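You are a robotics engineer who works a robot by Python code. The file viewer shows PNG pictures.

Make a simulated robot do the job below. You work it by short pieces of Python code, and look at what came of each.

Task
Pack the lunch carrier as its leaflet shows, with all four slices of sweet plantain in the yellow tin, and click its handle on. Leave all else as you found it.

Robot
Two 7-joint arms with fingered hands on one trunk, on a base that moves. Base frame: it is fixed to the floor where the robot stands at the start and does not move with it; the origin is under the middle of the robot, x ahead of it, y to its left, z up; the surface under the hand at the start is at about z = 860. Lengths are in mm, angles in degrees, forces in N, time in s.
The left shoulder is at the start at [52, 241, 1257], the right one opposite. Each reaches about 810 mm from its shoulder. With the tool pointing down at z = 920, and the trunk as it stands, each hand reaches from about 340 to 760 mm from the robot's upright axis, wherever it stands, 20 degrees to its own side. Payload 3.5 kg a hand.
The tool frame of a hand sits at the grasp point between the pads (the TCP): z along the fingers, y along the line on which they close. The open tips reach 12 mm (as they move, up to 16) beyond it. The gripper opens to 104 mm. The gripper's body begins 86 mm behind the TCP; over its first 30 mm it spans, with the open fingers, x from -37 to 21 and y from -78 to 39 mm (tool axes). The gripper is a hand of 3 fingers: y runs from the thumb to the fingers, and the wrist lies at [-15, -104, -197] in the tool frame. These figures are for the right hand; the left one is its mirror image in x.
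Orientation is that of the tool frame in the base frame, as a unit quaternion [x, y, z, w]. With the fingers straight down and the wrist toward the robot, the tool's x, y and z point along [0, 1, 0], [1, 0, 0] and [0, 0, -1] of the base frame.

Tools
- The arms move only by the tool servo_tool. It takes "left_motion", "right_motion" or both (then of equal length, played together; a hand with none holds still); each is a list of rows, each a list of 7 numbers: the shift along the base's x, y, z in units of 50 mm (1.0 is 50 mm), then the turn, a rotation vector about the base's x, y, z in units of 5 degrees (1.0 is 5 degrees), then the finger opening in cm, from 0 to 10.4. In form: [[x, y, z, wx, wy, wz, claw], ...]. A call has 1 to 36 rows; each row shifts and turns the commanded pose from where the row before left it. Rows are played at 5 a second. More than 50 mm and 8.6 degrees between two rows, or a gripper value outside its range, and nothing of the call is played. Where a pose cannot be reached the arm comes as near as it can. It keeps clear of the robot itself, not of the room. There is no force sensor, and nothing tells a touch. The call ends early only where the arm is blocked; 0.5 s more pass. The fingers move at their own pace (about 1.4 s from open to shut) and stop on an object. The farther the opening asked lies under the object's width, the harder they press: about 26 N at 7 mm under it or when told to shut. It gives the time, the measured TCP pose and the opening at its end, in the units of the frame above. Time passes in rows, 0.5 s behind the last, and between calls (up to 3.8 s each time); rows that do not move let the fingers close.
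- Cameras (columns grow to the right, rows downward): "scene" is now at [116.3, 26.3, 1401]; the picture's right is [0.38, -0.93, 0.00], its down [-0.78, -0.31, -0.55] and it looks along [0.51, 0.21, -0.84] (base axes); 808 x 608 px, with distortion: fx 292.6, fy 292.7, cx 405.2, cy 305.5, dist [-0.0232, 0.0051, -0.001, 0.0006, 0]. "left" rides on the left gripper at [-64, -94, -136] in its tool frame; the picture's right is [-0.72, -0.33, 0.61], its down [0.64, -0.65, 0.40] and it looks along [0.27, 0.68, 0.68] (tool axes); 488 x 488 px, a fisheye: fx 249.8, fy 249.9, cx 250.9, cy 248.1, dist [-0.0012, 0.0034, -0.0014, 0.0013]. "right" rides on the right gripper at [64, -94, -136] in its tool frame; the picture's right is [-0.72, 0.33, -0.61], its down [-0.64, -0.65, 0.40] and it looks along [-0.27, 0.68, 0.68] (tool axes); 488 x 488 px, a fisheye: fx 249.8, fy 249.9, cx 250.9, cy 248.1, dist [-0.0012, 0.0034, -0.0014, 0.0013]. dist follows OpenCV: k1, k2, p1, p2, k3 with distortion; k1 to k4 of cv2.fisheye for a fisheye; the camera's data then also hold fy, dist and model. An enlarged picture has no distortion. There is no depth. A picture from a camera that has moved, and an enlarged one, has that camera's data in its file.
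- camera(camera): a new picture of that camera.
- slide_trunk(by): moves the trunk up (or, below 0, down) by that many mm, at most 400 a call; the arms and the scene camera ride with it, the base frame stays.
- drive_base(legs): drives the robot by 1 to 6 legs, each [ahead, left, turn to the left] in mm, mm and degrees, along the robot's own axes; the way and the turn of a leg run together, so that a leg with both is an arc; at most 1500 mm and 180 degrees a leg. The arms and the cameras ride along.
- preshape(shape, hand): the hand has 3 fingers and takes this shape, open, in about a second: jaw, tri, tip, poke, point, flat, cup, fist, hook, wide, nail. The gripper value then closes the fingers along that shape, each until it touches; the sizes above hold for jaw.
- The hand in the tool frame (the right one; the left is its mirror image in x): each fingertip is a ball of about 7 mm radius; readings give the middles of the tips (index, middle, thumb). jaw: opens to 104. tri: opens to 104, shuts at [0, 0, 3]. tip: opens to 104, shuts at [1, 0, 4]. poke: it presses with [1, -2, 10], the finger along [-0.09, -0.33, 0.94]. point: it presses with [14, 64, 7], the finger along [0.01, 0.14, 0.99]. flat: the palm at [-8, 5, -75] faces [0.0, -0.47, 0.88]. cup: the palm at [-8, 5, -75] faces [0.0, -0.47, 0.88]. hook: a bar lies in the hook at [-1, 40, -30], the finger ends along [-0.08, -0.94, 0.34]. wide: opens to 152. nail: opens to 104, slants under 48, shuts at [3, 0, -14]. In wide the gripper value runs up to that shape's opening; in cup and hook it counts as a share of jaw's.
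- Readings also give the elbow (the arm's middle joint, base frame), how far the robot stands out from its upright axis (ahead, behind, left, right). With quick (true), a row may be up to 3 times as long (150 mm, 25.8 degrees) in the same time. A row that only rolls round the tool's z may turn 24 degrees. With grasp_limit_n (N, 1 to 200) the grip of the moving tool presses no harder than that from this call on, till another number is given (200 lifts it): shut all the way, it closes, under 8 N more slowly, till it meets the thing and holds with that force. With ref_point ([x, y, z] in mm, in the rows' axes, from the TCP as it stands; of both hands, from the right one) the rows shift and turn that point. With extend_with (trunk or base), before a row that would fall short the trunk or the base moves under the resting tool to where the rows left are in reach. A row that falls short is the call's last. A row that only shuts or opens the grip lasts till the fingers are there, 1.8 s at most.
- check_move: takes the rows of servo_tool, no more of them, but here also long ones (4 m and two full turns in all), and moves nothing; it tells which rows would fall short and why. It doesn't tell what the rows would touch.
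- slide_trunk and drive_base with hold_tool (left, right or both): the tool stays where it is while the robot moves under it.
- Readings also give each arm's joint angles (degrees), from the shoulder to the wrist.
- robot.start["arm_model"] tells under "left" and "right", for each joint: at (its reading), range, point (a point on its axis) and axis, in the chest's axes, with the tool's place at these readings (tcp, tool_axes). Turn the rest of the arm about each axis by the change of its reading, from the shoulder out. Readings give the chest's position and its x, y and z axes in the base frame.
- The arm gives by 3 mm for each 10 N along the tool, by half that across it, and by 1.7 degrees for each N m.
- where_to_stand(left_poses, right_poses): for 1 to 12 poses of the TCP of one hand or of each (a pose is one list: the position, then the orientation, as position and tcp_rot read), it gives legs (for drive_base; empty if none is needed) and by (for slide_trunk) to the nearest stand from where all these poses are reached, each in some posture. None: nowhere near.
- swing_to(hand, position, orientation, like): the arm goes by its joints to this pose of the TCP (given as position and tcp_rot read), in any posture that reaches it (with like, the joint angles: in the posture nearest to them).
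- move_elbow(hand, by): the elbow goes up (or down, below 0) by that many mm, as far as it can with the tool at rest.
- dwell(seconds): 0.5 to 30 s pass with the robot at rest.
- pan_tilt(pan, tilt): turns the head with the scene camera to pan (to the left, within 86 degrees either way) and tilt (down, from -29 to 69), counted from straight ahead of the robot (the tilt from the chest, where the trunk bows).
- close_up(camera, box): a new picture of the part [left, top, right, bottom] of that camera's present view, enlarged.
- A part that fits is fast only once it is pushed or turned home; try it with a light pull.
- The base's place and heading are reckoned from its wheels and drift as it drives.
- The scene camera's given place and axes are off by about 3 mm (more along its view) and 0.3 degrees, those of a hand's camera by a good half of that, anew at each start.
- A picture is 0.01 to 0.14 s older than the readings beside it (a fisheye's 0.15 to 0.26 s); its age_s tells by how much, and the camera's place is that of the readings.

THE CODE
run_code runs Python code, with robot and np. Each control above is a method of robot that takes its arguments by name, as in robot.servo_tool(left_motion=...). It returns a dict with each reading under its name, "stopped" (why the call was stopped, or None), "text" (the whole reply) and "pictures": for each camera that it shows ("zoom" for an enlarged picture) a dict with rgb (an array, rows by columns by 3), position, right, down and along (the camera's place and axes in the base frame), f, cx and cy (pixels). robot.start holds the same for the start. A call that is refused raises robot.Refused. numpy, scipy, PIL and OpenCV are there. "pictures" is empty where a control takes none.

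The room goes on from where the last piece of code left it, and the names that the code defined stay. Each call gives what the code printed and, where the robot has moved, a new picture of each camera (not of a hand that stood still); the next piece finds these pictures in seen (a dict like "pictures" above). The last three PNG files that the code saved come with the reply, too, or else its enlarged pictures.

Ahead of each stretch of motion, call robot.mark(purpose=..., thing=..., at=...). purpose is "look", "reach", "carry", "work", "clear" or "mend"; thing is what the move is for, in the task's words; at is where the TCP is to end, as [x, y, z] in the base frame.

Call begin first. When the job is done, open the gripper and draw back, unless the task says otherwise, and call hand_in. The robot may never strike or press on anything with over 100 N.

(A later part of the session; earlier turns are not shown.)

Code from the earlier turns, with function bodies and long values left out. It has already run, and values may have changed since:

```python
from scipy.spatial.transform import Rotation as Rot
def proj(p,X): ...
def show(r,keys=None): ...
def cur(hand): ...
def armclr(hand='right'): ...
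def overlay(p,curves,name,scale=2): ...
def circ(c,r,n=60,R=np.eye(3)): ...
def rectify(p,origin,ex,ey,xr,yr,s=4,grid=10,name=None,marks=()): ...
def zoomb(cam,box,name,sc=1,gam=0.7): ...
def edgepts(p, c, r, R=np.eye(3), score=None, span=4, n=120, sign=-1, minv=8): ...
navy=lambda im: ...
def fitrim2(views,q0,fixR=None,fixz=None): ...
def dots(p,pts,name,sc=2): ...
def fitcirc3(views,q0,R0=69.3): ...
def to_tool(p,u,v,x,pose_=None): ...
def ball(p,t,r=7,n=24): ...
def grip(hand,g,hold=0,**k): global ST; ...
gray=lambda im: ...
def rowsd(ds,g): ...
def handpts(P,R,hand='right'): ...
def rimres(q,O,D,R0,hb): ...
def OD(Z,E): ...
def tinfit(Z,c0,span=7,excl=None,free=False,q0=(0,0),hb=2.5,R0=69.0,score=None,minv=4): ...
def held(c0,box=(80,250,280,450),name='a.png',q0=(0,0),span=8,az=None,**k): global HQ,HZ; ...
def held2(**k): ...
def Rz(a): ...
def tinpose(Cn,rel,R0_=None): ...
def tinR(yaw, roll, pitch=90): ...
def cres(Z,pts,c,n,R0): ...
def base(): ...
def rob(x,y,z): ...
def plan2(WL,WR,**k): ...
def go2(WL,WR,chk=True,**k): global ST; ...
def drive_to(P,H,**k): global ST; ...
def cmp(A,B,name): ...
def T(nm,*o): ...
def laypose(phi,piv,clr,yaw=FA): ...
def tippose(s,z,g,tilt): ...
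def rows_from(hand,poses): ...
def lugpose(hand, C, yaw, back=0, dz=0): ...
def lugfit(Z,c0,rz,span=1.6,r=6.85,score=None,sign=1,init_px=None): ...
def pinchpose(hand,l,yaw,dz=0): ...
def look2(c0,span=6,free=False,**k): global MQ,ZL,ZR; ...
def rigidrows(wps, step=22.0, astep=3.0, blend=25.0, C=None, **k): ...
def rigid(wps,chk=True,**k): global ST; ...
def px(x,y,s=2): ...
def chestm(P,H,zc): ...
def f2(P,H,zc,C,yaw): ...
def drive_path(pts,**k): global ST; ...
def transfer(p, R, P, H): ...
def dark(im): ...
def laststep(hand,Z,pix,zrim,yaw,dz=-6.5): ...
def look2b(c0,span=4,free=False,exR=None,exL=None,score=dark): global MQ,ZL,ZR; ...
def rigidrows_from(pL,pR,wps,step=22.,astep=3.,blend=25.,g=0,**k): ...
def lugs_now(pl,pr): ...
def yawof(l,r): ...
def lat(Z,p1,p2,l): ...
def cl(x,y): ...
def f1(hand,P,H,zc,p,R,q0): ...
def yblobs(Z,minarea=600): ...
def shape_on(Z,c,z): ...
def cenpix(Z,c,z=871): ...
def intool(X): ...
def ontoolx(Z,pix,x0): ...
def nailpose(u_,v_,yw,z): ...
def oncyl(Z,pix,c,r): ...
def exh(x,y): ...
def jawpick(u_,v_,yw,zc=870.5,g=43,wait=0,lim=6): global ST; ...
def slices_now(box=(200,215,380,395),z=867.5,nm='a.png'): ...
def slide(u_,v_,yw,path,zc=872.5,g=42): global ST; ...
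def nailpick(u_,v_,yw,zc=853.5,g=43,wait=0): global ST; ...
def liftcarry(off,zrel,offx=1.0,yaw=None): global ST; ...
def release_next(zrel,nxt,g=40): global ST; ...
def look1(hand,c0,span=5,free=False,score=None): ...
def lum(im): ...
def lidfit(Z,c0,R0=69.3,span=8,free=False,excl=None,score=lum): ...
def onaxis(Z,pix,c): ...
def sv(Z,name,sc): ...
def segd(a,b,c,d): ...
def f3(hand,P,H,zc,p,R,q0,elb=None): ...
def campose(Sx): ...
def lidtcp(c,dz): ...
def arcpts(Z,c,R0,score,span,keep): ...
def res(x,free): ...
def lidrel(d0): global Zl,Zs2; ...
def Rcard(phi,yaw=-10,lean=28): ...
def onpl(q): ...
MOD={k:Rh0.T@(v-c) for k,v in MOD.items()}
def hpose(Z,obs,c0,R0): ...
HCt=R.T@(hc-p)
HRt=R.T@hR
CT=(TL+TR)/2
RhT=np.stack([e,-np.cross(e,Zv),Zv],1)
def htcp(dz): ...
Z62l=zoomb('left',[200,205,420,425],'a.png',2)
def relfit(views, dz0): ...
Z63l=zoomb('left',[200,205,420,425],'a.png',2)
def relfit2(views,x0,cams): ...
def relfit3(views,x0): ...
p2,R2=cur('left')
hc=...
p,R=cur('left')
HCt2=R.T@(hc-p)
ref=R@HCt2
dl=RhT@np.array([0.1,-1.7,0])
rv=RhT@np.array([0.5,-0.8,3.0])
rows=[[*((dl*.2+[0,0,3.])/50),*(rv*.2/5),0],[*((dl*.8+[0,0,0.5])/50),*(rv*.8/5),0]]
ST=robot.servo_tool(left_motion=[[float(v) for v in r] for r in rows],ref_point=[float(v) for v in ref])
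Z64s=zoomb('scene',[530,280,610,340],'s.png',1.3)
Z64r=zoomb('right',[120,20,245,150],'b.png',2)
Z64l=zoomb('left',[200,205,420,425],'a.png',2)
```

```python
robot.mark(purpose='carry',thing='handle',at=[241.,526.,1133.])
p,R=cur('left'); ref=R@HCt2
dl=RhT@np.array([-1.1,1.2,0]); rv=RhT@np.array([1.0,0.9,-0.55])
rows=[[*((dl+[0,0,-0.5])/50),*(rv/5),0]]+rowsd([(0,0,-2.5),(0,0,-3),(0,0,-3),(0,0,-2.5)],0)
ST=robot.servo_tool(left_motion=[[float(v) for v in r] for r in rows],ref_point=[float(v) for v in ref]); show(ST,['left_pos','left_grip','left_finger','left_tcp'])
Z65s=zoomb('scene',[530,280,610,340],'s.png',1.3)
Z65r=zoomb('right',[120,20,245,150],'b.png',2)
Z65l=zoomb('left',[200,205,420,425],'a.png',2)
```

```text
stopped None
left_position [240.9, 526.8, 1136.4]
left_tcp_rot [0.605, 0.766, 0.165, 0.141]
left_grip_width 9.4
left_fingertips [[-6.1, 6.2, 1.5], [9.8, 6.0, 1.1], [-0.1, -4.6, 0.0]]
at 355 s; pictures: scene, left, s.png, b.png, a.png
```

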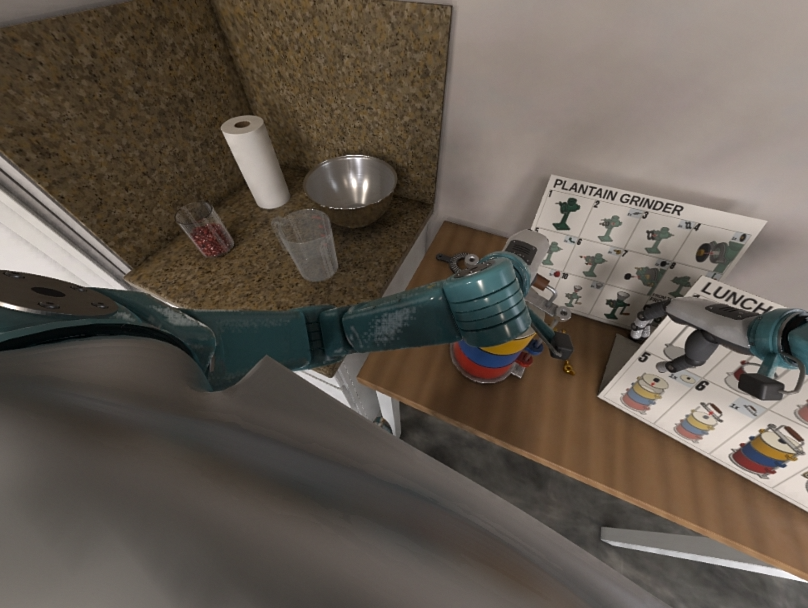

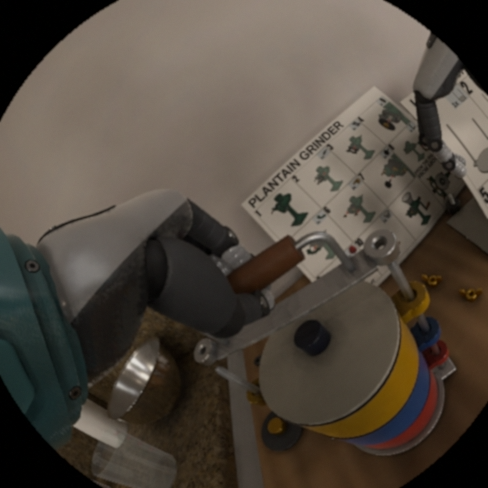

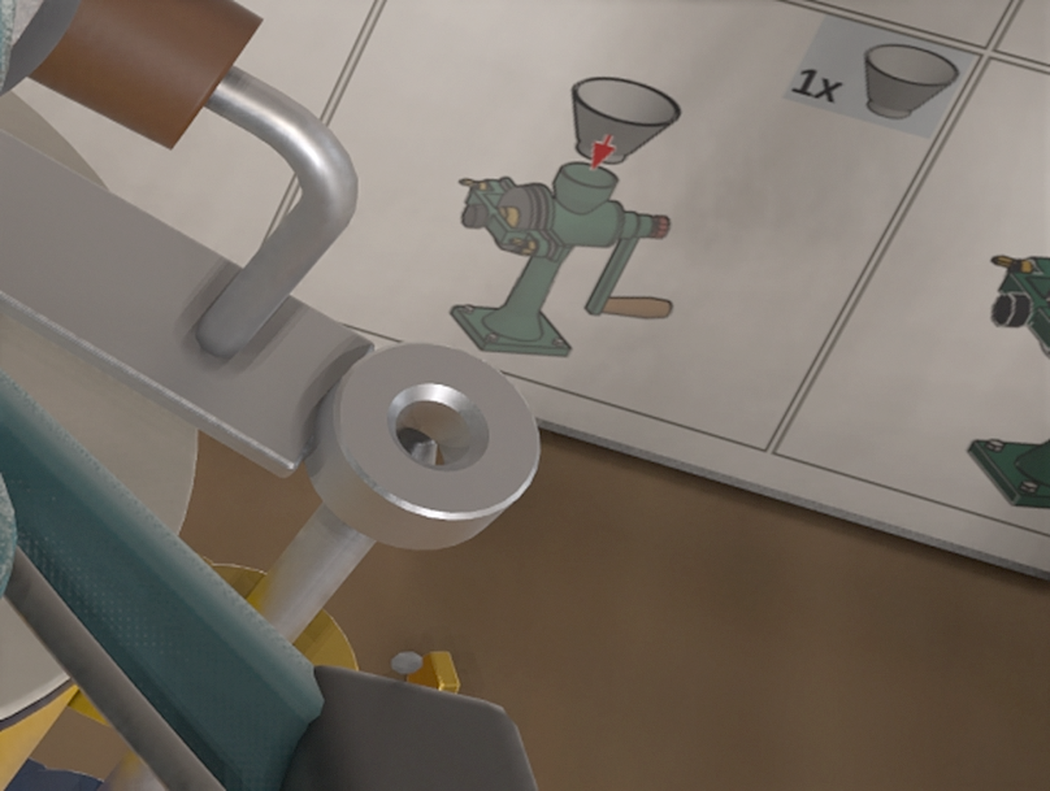

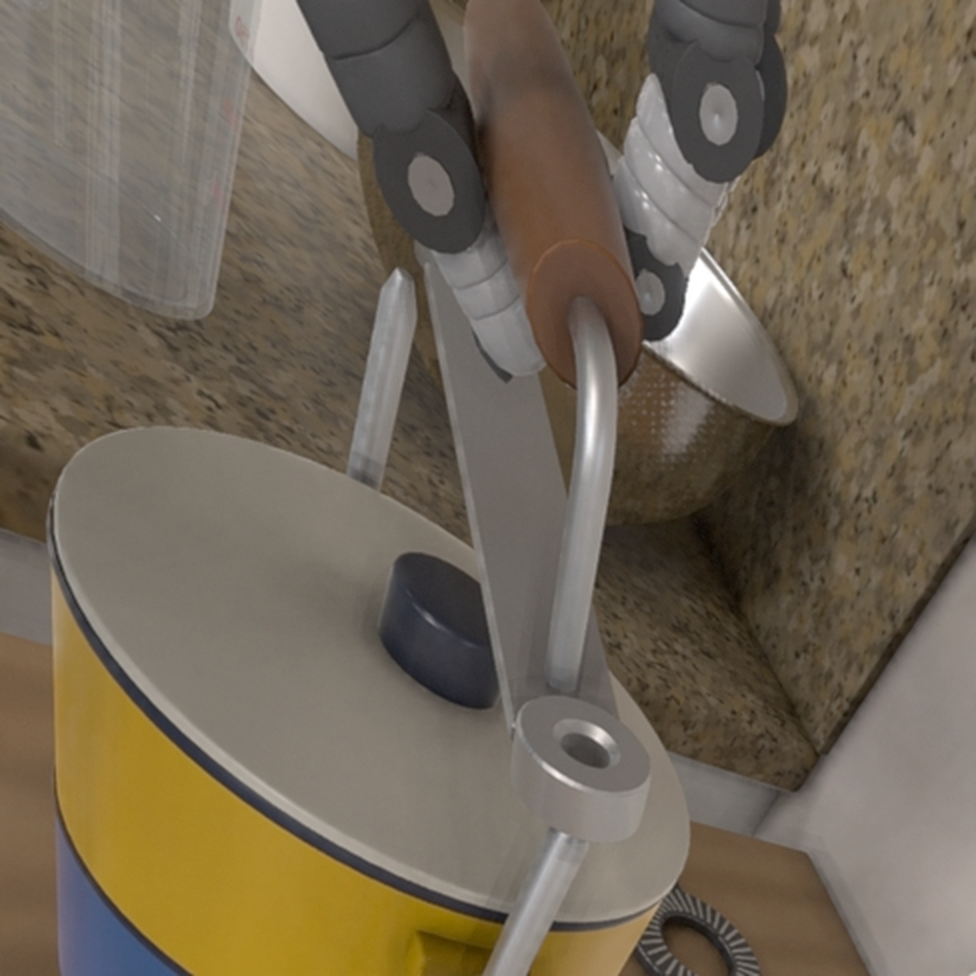

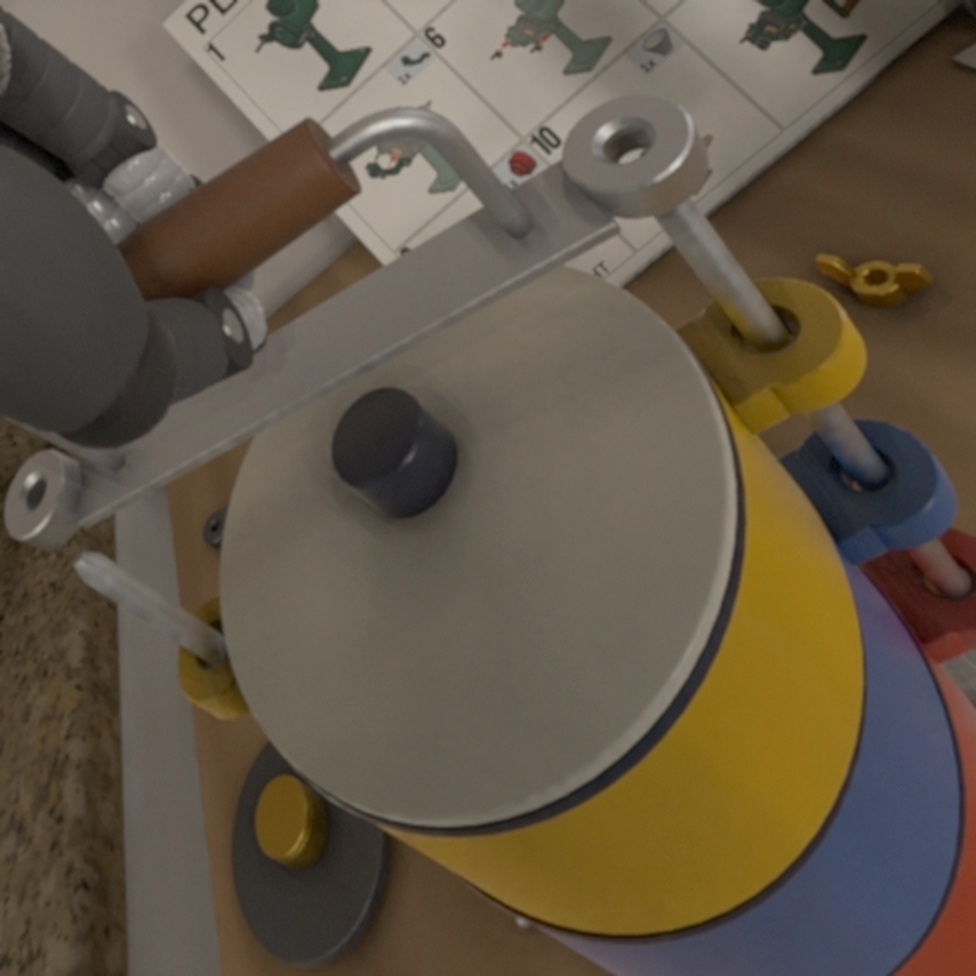

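```python
obl={'ringL':(35,490),'ringR':(625,142),'gripR':(334,153),'postR':(516,226),'barR':(616,226),'barL':(79,520)}
y=relfit3([(Z65l,2,{**obl,'rodL':(110,580),'rodL2':(210,645),'rodR':(680,222),'rodR2':(763,328)}),
 (Z65r,2,{'ringR':(587,744),'gripR':(585,310),'postR':(563,683),'barR':(513,725),'rodL':(366,468),'rodL2':(398,290),'rodR':(565,850),'rodR2':(512,960)}),
 (Z65s,1.3,{'ringR':(438,427),'postR':(218,338),'barR':(291,466),'gripR':(218,85),'rodR':(345,530),'rodR2':(280,610)})],[0,0,12,0,0,0])
p,R=cur('left'); hc,hR=hpose(Z65l,obl,p-[0,0,30],RhT); print(R.T@(hc-p),'grip centre in tool',R.T@(hc+hR[:,2]*38.8-p),np.degrees(Rot.from_matrix(RhT.T@hR).as_rotvec()))
Z65r2=zoomb('right',[135,0,245,100],'b.png',2)
```

```text
[-0.2, -3.6, 17.0, -12.0, -1.7, -5.2, -0.8, 2.3, -1.2, 0.5, -0.8, 0.4, 0.7, 0.1, 0.3, 0.4, 0.5, -1.4] rms 0.31
ringL top [-0.48, -11.15, 20.35] bottom [-0.26, -13.45, 9.6]
ringR top [0.02, 3.87, 13.61] bottom [0.24, 1.57, 2.85]
res [-0.6 -1.6 -1.9 -0.7 -0.  -0.4  1.  -0.8  0.9  1.8  0.8  1.6]
[-1.4 -5.  18.4] grip centre in tool [ -2.8   4.1 -19.3] [-11.3  -2.   -4.6]
at 355 s; pictures: b.png
```

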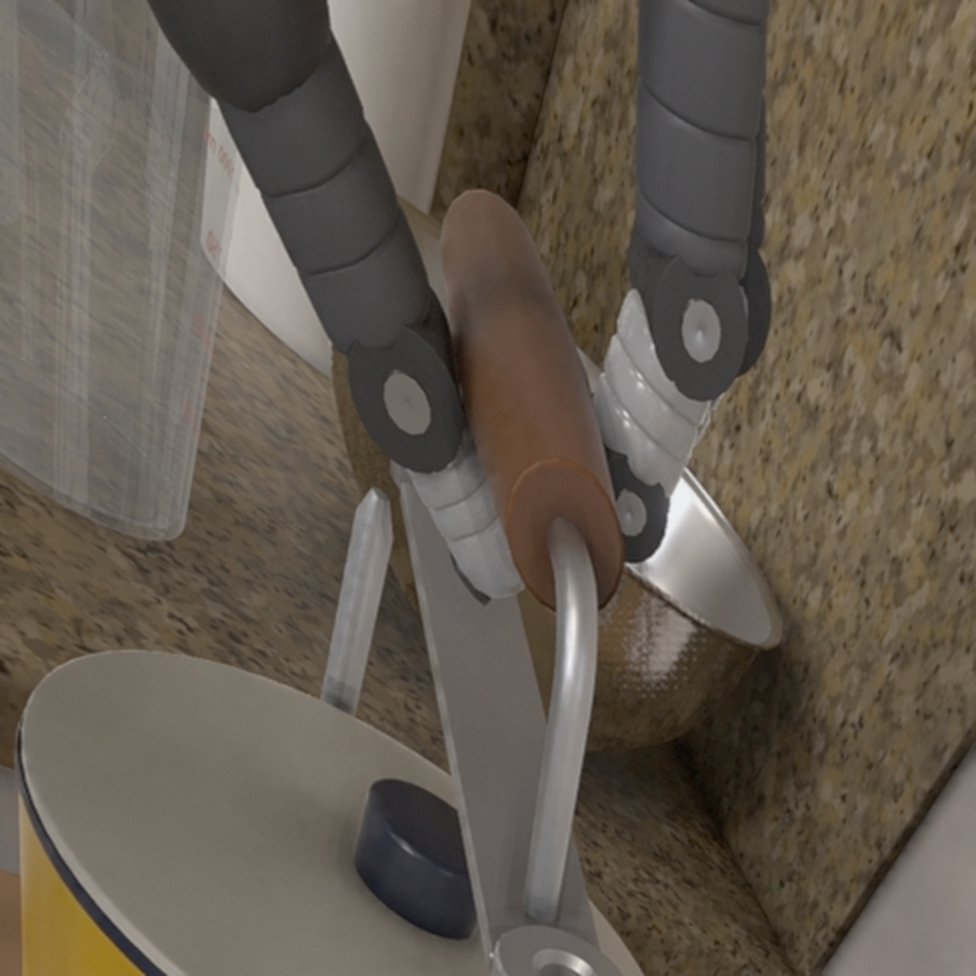

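```python
robot.mark(purpose='mend',thing='handle',at=[240.,526.,1135.])
def trim(y,ztop,n=3,ref=None,extra=[]):
    global ST
    rv=-RhT@y[3:6]; dl=RhT@(np.array([0,0,ztop])-y[:3])
    rows=[[float(v) for v in [*(dl/n/50),*(rv/n/5),0]]]*n+extra
    k=dict(left_motion=rows,ref_point=[float(v) for v in ref])
    c=robot.check_move(**k) if False else None
    ST=robot.servo_tool(**k); show(ST,['left_pos','left_grip','left_finger','left_tcp','left_joint'])
Rn=Rot.from_rotvec(-RhT@y[3:6]/57.3).as_matrix()@R; HCt3=R.T@(hc-p)
print(f3('left',*base(),1356,hc+[0,0,-25]-Rn@HCt3,Rn,ST['left_joint angles']),f3('left',*base(),1356,hc-Rn@HCt3,Rn,ST['left_joint angles']))
trim(y,16.5,n=4,ref=hc-p)
Z66s=zoomb('scene',[530,280,610,340],'s.png',1.3)
Z66r=zoomb('right',[120,20,245,150],'b.png',2)
Z66l=zoomb('left',[185,190,405,410],'a.png',2)
```

```text
l e0 [35, 4, -50, 119, -14, -107, 50] sh [-3, 670, 1355] elb [171, 655, 1108] wr [246, 447, 1280] rod 216 l e0 [38, 2, -48, 121, -13, -111, 48] sh [-3, 670, 1355] elb [183, 645, 1117] wr [246, 447, 1305] rod 220
stopped None
left_position [242.4, 527.1, 1135.6]
left_tcp_rot [0.577, 0.808, 0.086, 0.079]
left_grip_width 5.6
left_fingertips [[-5.4, 4.4, 1.4], [10.2, 3.8, 1.4], [0.2, -4.6, 1.8]]
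left_joint angles [36.5, 2.9, -47.5, 120.5, -12.7, -109.5, 47.7]
at 356 s; pictures: scene, left, s.png, b.png, a.png
```

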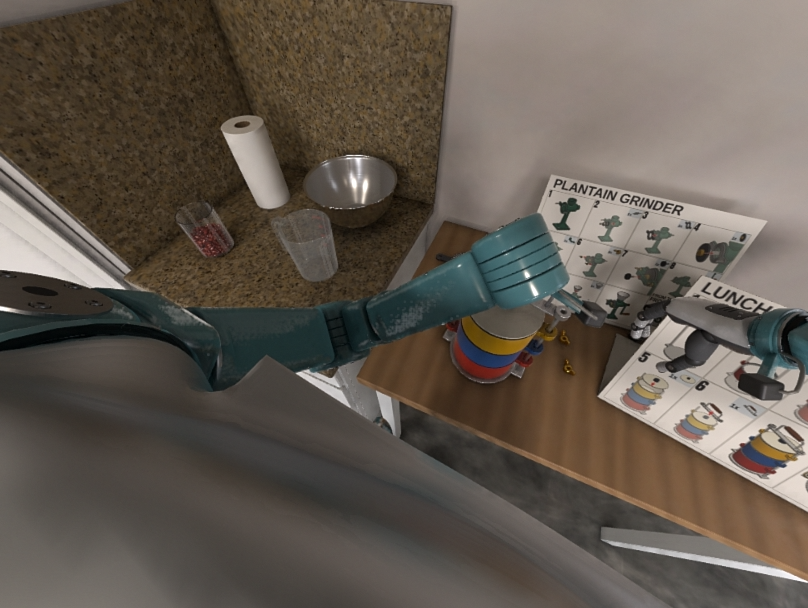

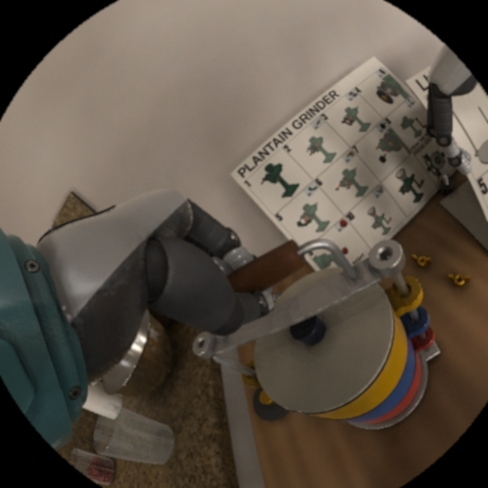

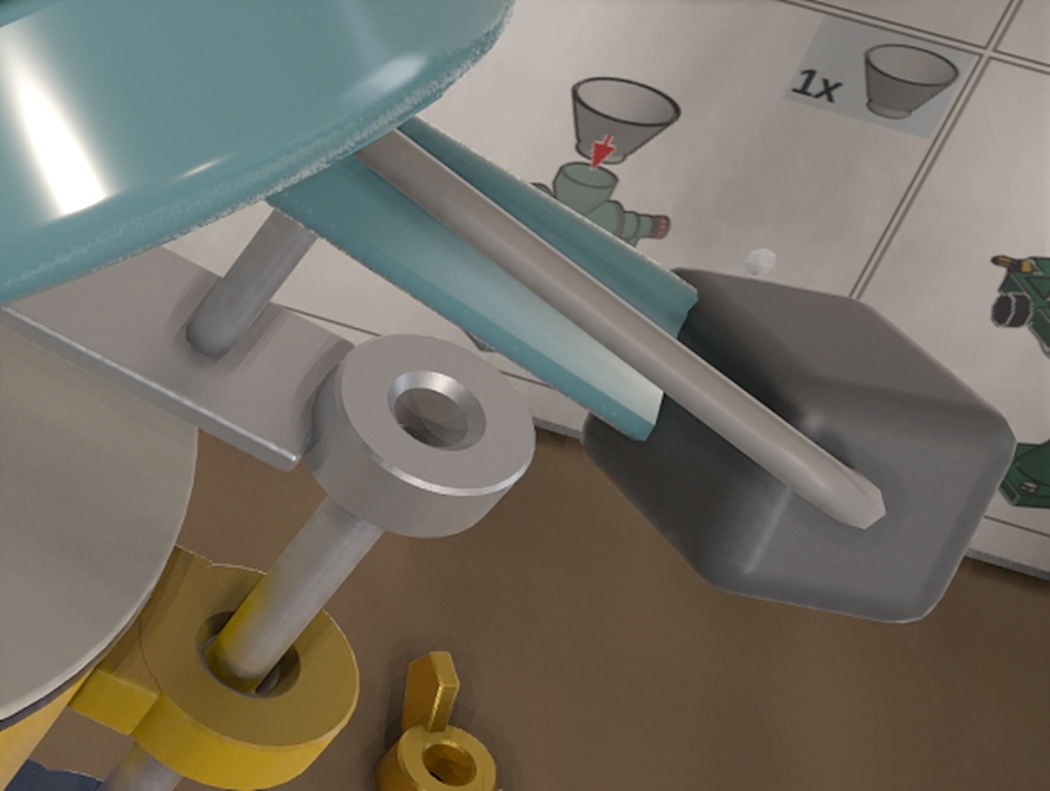

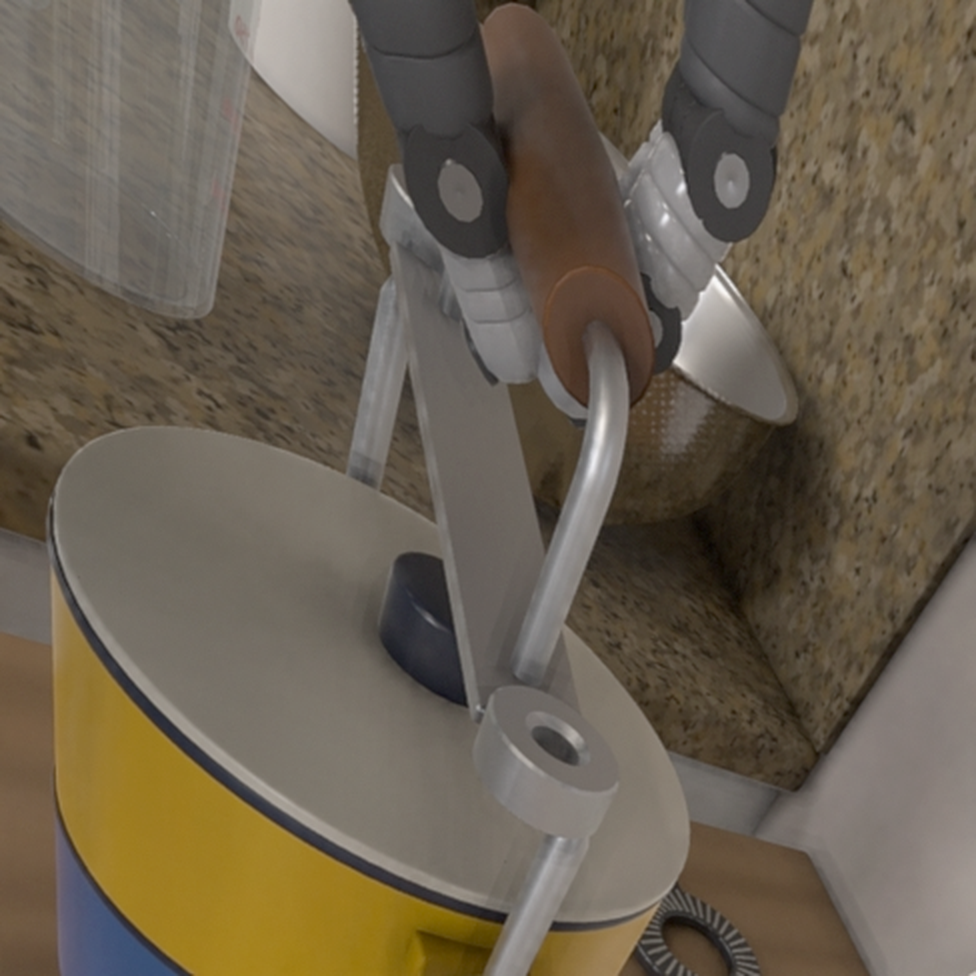

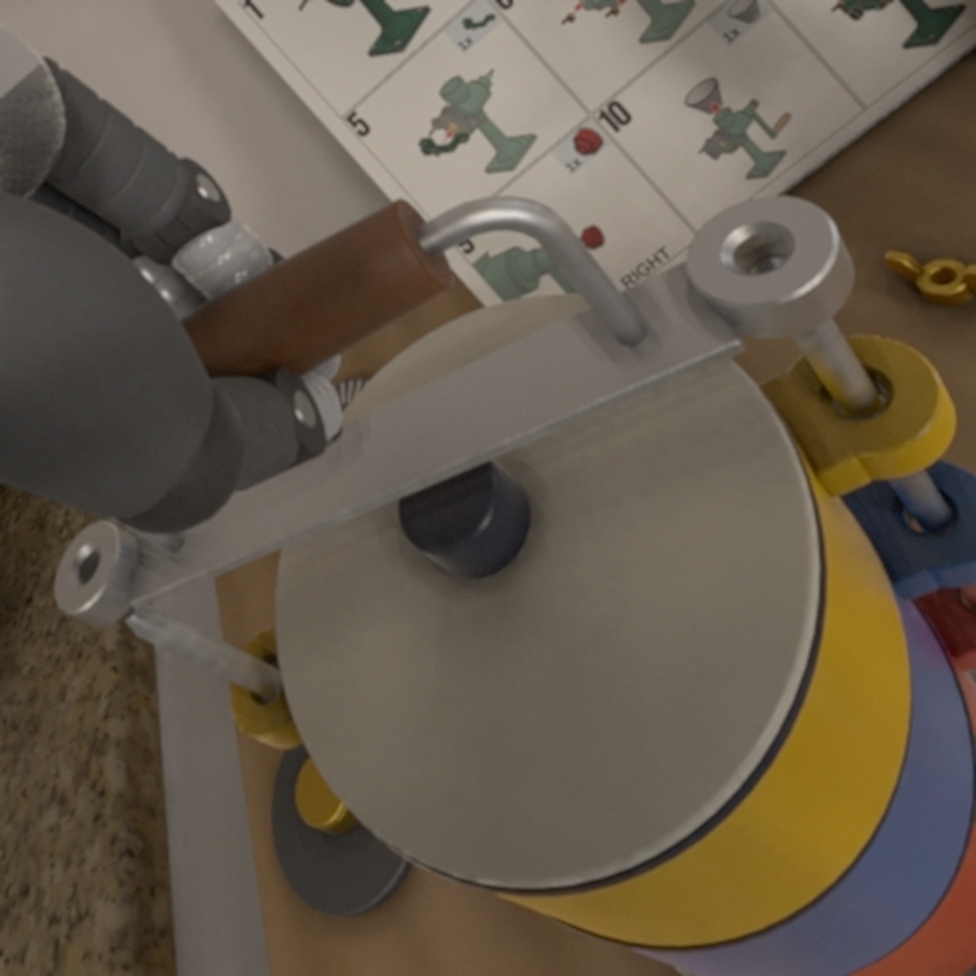

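```python
obl={'ringL':(88,563),'ringR':(758,248),'gripR':(424,243),'postR':(632,333),'barR':(738,343),'barL':(130,602)}
y=relfit3([(Z66l,2,{**obl,'rodL':(160,633),'rodL2':(262,680),'rodR':(820,338),'rodR2':(857,395)}),
 (Z66r,2,{'ringR':(558,738),'gripR':(600,335),'postR':(532,672),'barR':(474,712),'rodL':(366,468),'rodL2':(385,370),'rodR':(565,850),'rodR2':(512,960)}),
 (Z66s,1.3,{'ringR':(437,410),'postR':(210,338),'barR':(294,460),'rodR':(352,520),'rodR2':(245,665)})],[0,0,12,0,0,0])
p,R=cur('left'); hc,hR=hpose(Z66l,obl,p-[0,0,30],RhT); print(R.T@(hc-p),'grip centre in tool',R.T@(hc+hR[:,2]*38.8-p),np.degrees(Rot.from_matrix(RhT.T@hR).as_rotvec()), R.T@hR[:,0])
```

```text
[1.7, -1.9, 15.1, -2.1, -0.7, -6.4, -3.2, 0.3, -1.1, 1.6, -0.9, -1.8, -0.8, -0.2, 2.0, -0.5, 2.0, 0.3] rms 0.29
ringL top [1.33, -11.52, 16.3] bottom [1.44, -11.94, 5.3]
ringR top [2.13, 7.73, 13.85] bottom [2.24, 7.31, 2.85]
res [-0.7 -1.2 -1.4 -0.4  0.3 -1.  -1.  -1.7  1.6  2.7  1.3  1.4]
[-0.3 -7.4 19.3] grip centre in tool [ -2.5   2.  -18.3] [ 0.9 -1.4 -4.6] [ 1.   0.2 -0. ]
at 356 s; pictures: none, as the robot has not moved
```

```python
y[3]=-1.2; y[5]=-6.0
trim(y,15.5,n=3,ref=hc-p)
Z67s=zoomb('scene',[530,280,610,340],'s.png',1.3)
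Z67r=zoomb('right',[120,20,245,150],'b.png',2)
Z67l=zoomb('left',[185,190,405,410],'a.png',2)
```

```text
stopped None
left_position [240.5, 526.6, 1136.9]
left_tcp_rot [0.536, 0.837, 0.077, 0.072]
left_grip_width 5.6
left_fingertips [[-5.4, 4.4, 1.4], [10.2, 3.8, 1.4], [0.2, -4.6, 1.8]]
left_joint angles [38.0, 0.5, -48.2, 118.5, -15.3, -114.2, 51.3]
at 357 s; pictures: scene, left, s.png, b.png, a.png
```

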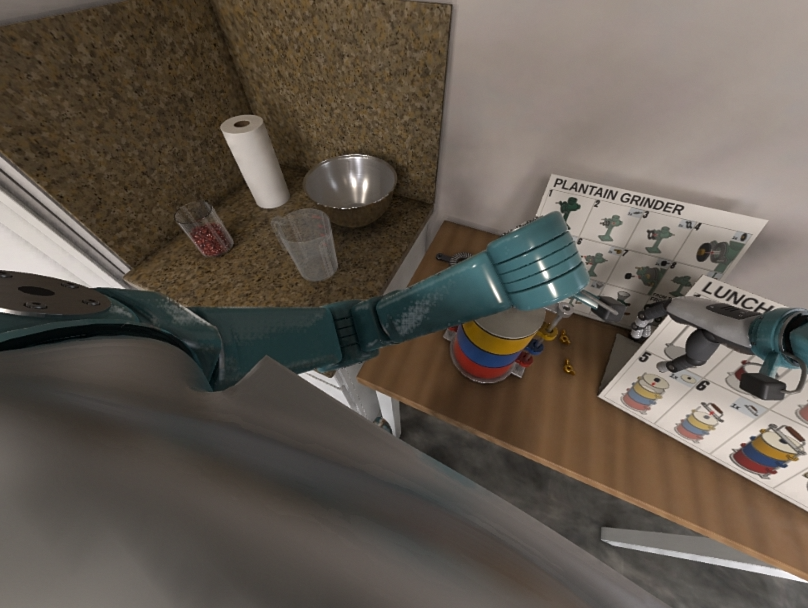

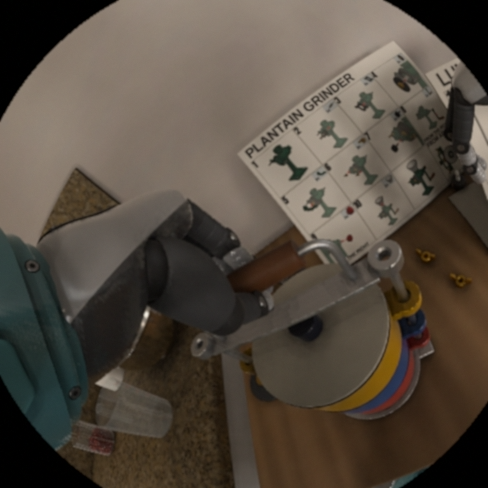

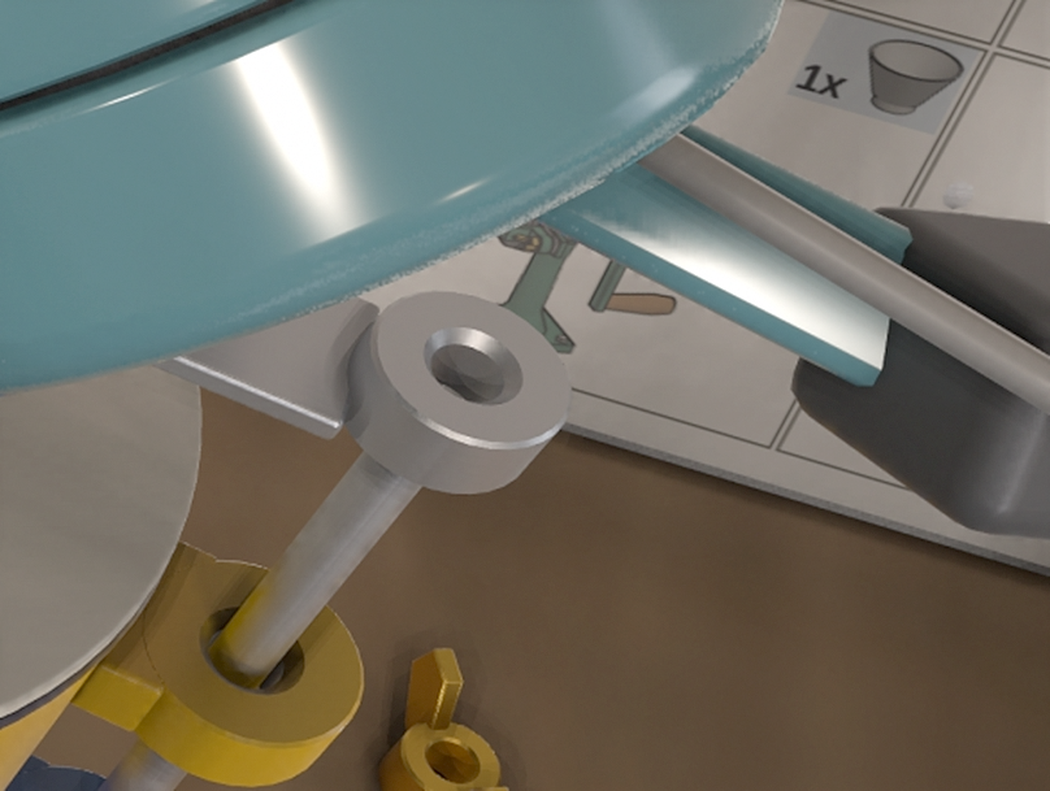

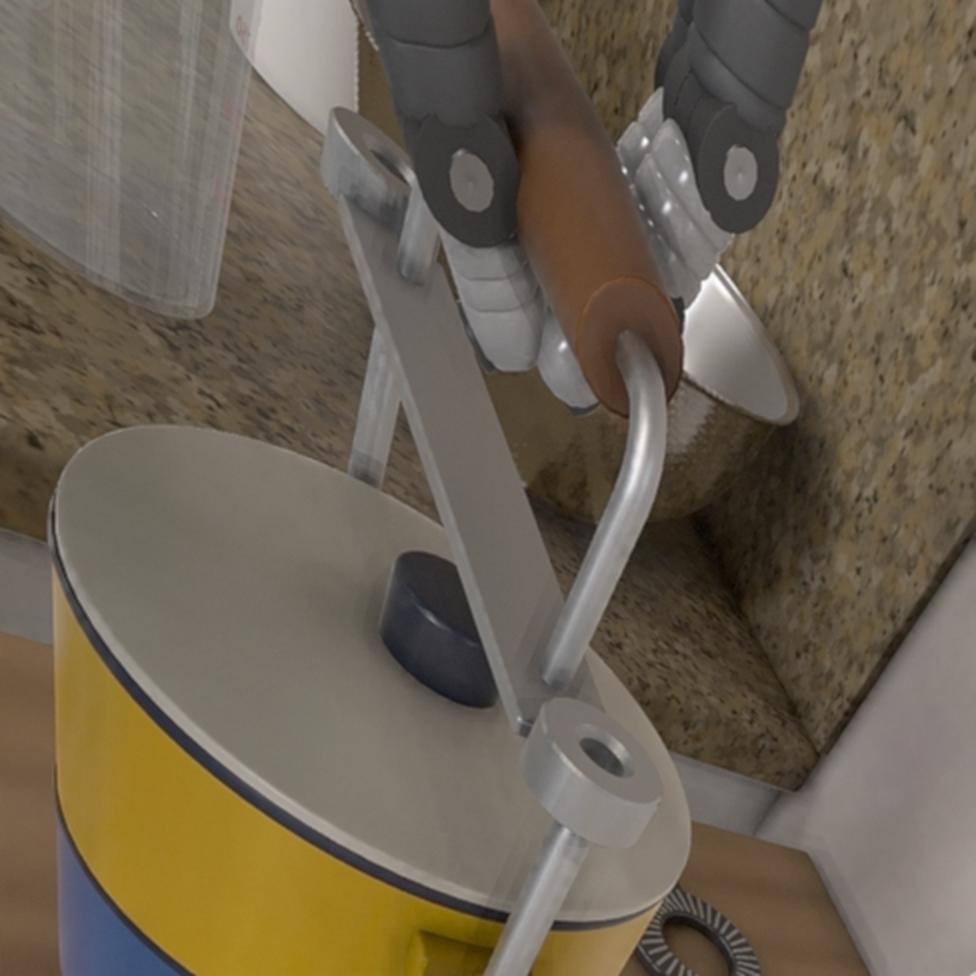

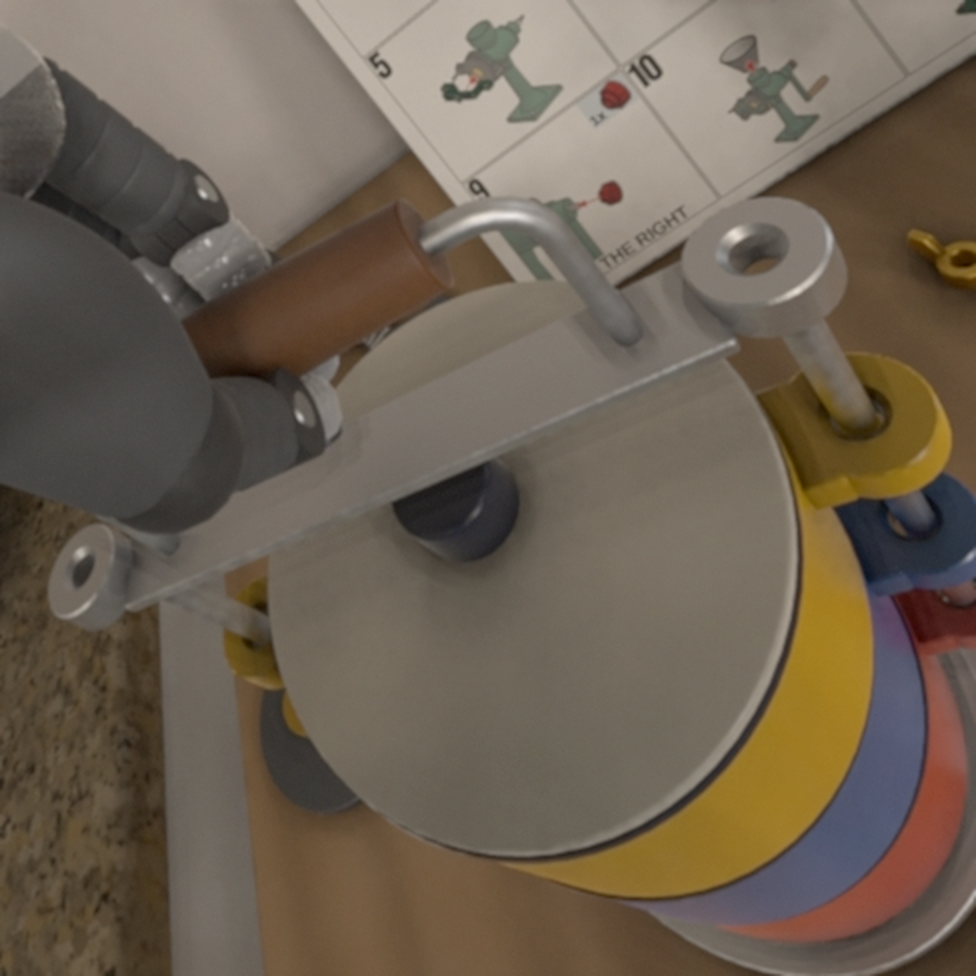

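```python
obl={'ringL':(83,567),'ringR':(754,249),'gripR':(424,243),'postR':(628,333),'barR':(735,343),'barL':(126,606)}
y=relfit3([(Z67l,2,{**obl,'rodL':(205,603),'rodL2':(258,628),'rodR':(808,342),'rodR2':(854,412)}),
 (Z67r,2,{'ringR':(604,750),'ringL':(385,157),'gripR':(630,345),'postR':(560,676),'postL':(414,274),'barR':(518,723),'barL':(340,200),'rodL':(367,468),'rodL2':(381,390),'rodR':(565,850),'rodR2':(513,960)}),
 (Z67s,1.3,{'ringR':(473,366),'barR':(336,427),'rodR':(385,475),'rodR2':(250,662)})],[0,0,12,0,0,0])
p,R=cur('left'); hc,hR=hpose(Z67l,obl,p-[0,0,30],RhT); print(R.T@(hc-p))
```

```text
[0.4, 3.1, 16.7, 0.2, -0.8, 1.9, -1.5, 1.6, -0.7, 0.1, -0.5, 1.2, -1.6, 0.2, 2.1, 0.0, 2.3, -0.7] rms 0.37
ringL top [0.45, 5.96, 18.0] bottom [0.61, 5.99, 7.0]
ringR top [0.27, 0.23, 15.48] bottom [0.43, 0.27, 4.49]
res [-0.7 -1.2 -1.5 -0.6  0.2 -0.9 -0.5 -1.5  1.4  2.6  1.2  1.4]
[ 0.  -7.8 18.2]
at 357 s; pictures: none, as the robot has not moved
```

```python
Za=zoomb('right',[138,18,186,70],'b0.png',2); Zb=zoomb('left',[185,325,265,395],'a0.png',2)
def overlay(Z,cam,y,name):
    off=y[6+4*cam:9+4*cam]; Rc=Rz(y[9+4*cam])@RhT; Rr=Rot.from_rotvec(y[3:6]/57.3).as_matrix(); P=[]
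    a=np.radians(np.arange(0,360,12))
    for k,t in (('ringL',86.1),('ringR',-86.1)):
        for r,z in ((12,-.7),(5.7,0),(12,-11)):
            for t_ in a: P.append(CT+off+Rc@(y[:3]+Rr@(MOD[k]+[r*np.cos(t_),r*np.sin(t_),z])))
        for z in np.arange(-50,25,2.): P.append(CT+off+Rc@np.array([t,0,z]))
    dots(Z,[q for q in proj(Z,np.array(P)) if abs(q).max()<3000],name,2)
overlay(Za,1,y,'b.png'); overlay(Zb,0,y,'a.png')
```

```text
at 357 s; pictures: a0.png, b.png, a.png
```

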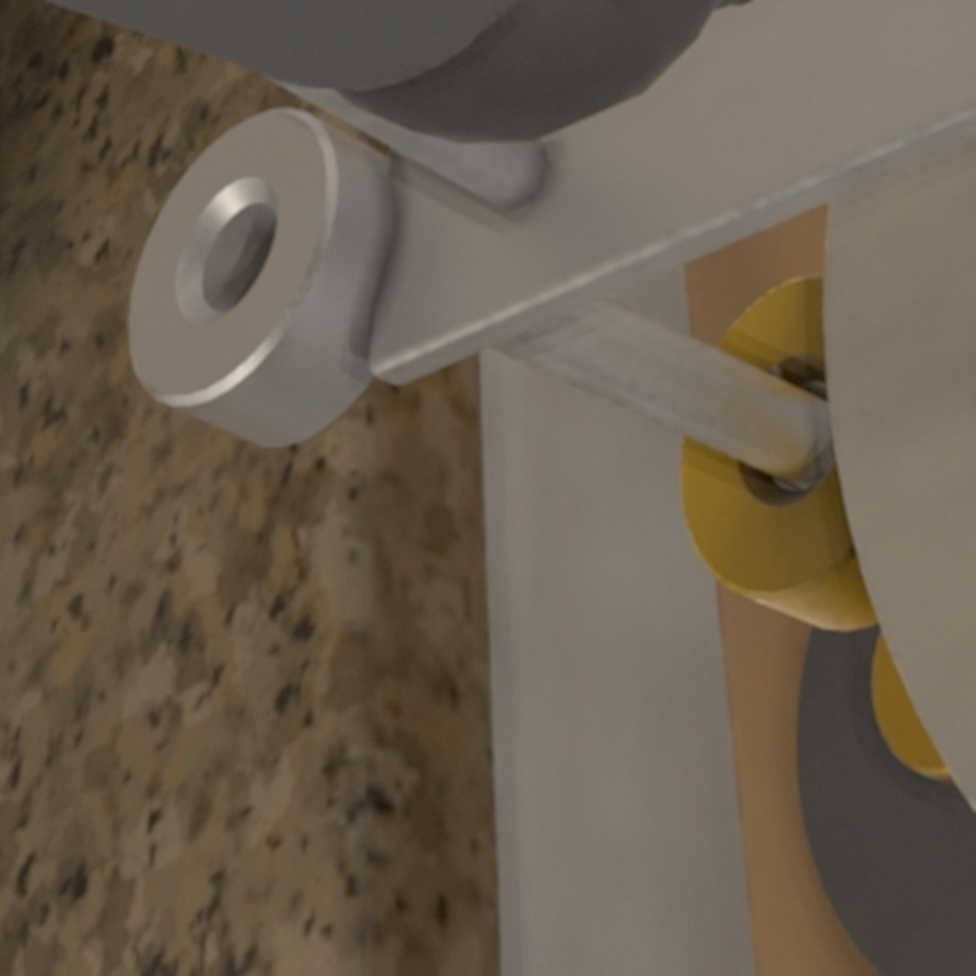

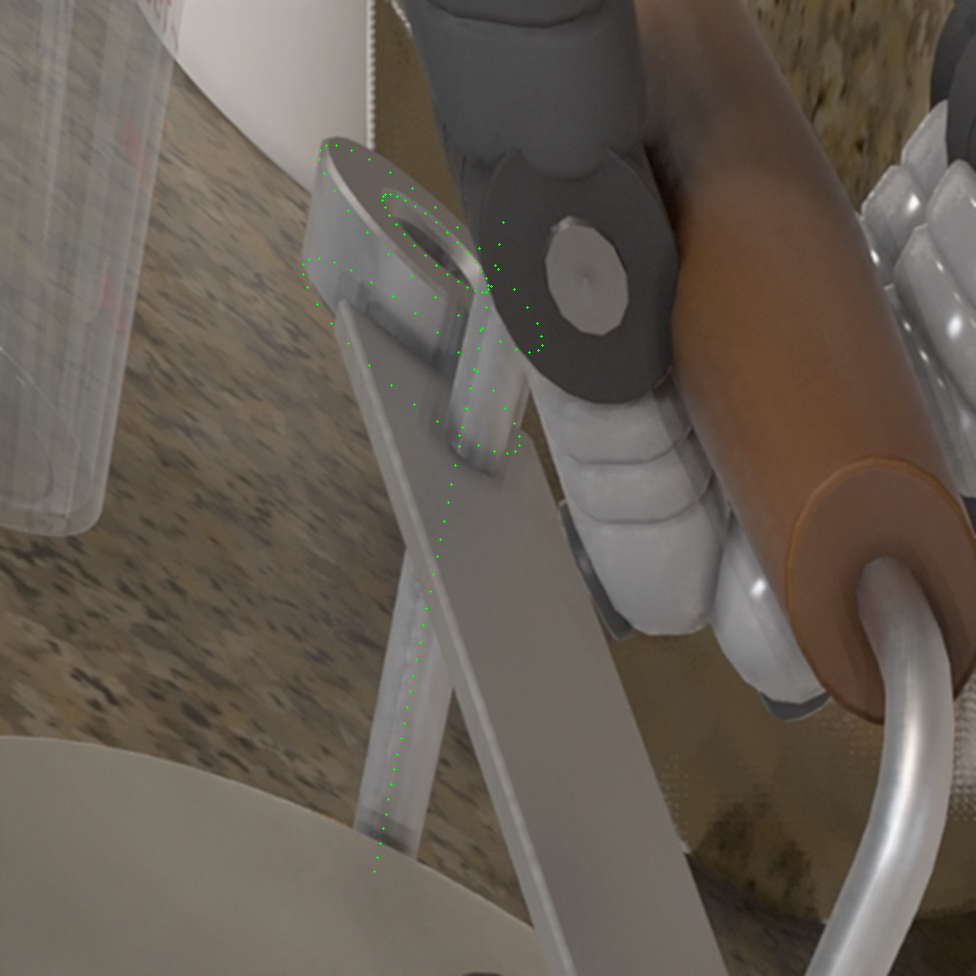

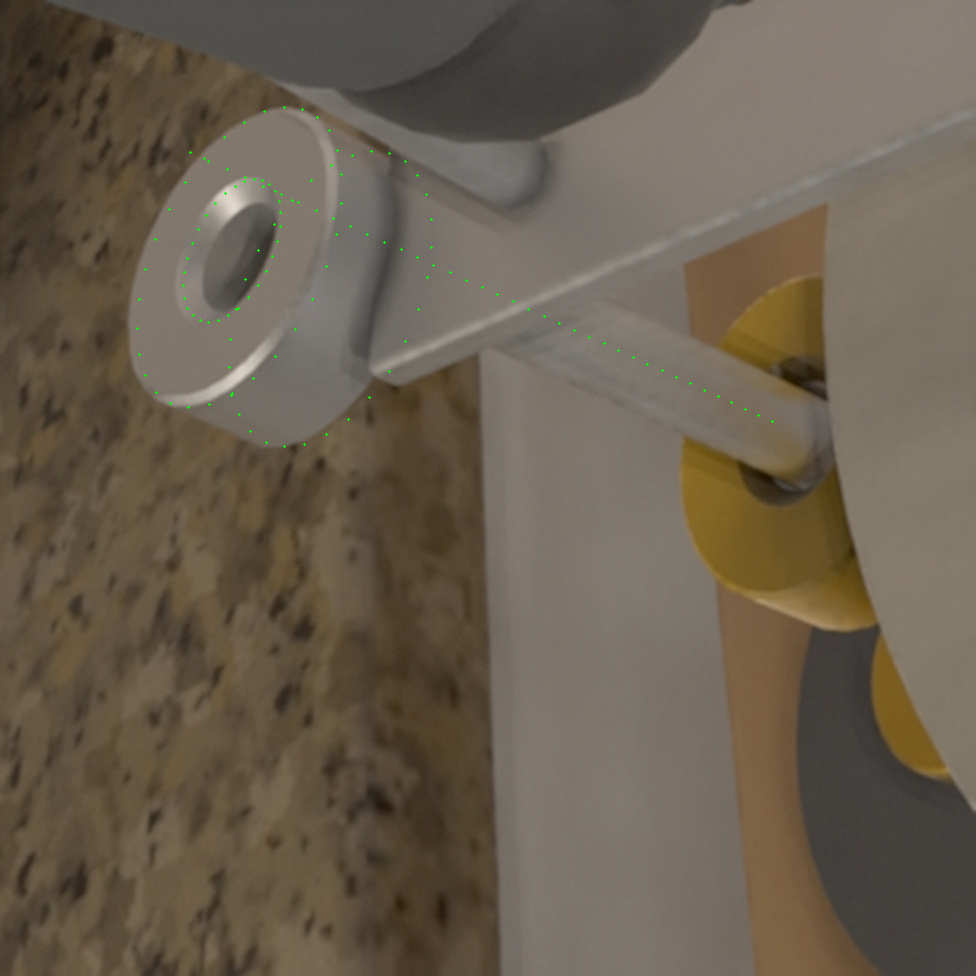

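```python
robot.mark(purpose='carry',thing='handle',at=[243.,526.,1123.])
y2=y.copy(); y2[1]=2.9; y2[5]=1.75
trim(y2,14.0,n=2,ref=hc-p,extra=rowsd([(0,0,-2),(0,0,-2.5),(0,0,-2.5),(0,0,-2.5)],0))
Z68s=zoomb('scene',[530,280,610,340],'s.png',1.3)
Z68r=zoomb('right',[120,20,245,150],'b.png',2)
Z68l=zoomb('left',[185,190,405,410],'a.png',2)
```

```text
stopped None
left_position [242.2, 526.9, 1123.3]
left_tcp_rot [0.546, 0.831, 0.072, 0.078]
left_grip_width 5.6
left_fingertips [[-5.4, 4.4, 1.4], [10.2, 3.8, 1.4], [0.2, -4.6, 1.8]]
left_joint angles [36.1, 1.9, -47.9, 118.3, -14.5, -110.5, 51.6]
at 358 s; pictures: scene, left, s.png, b.png, a.png
```

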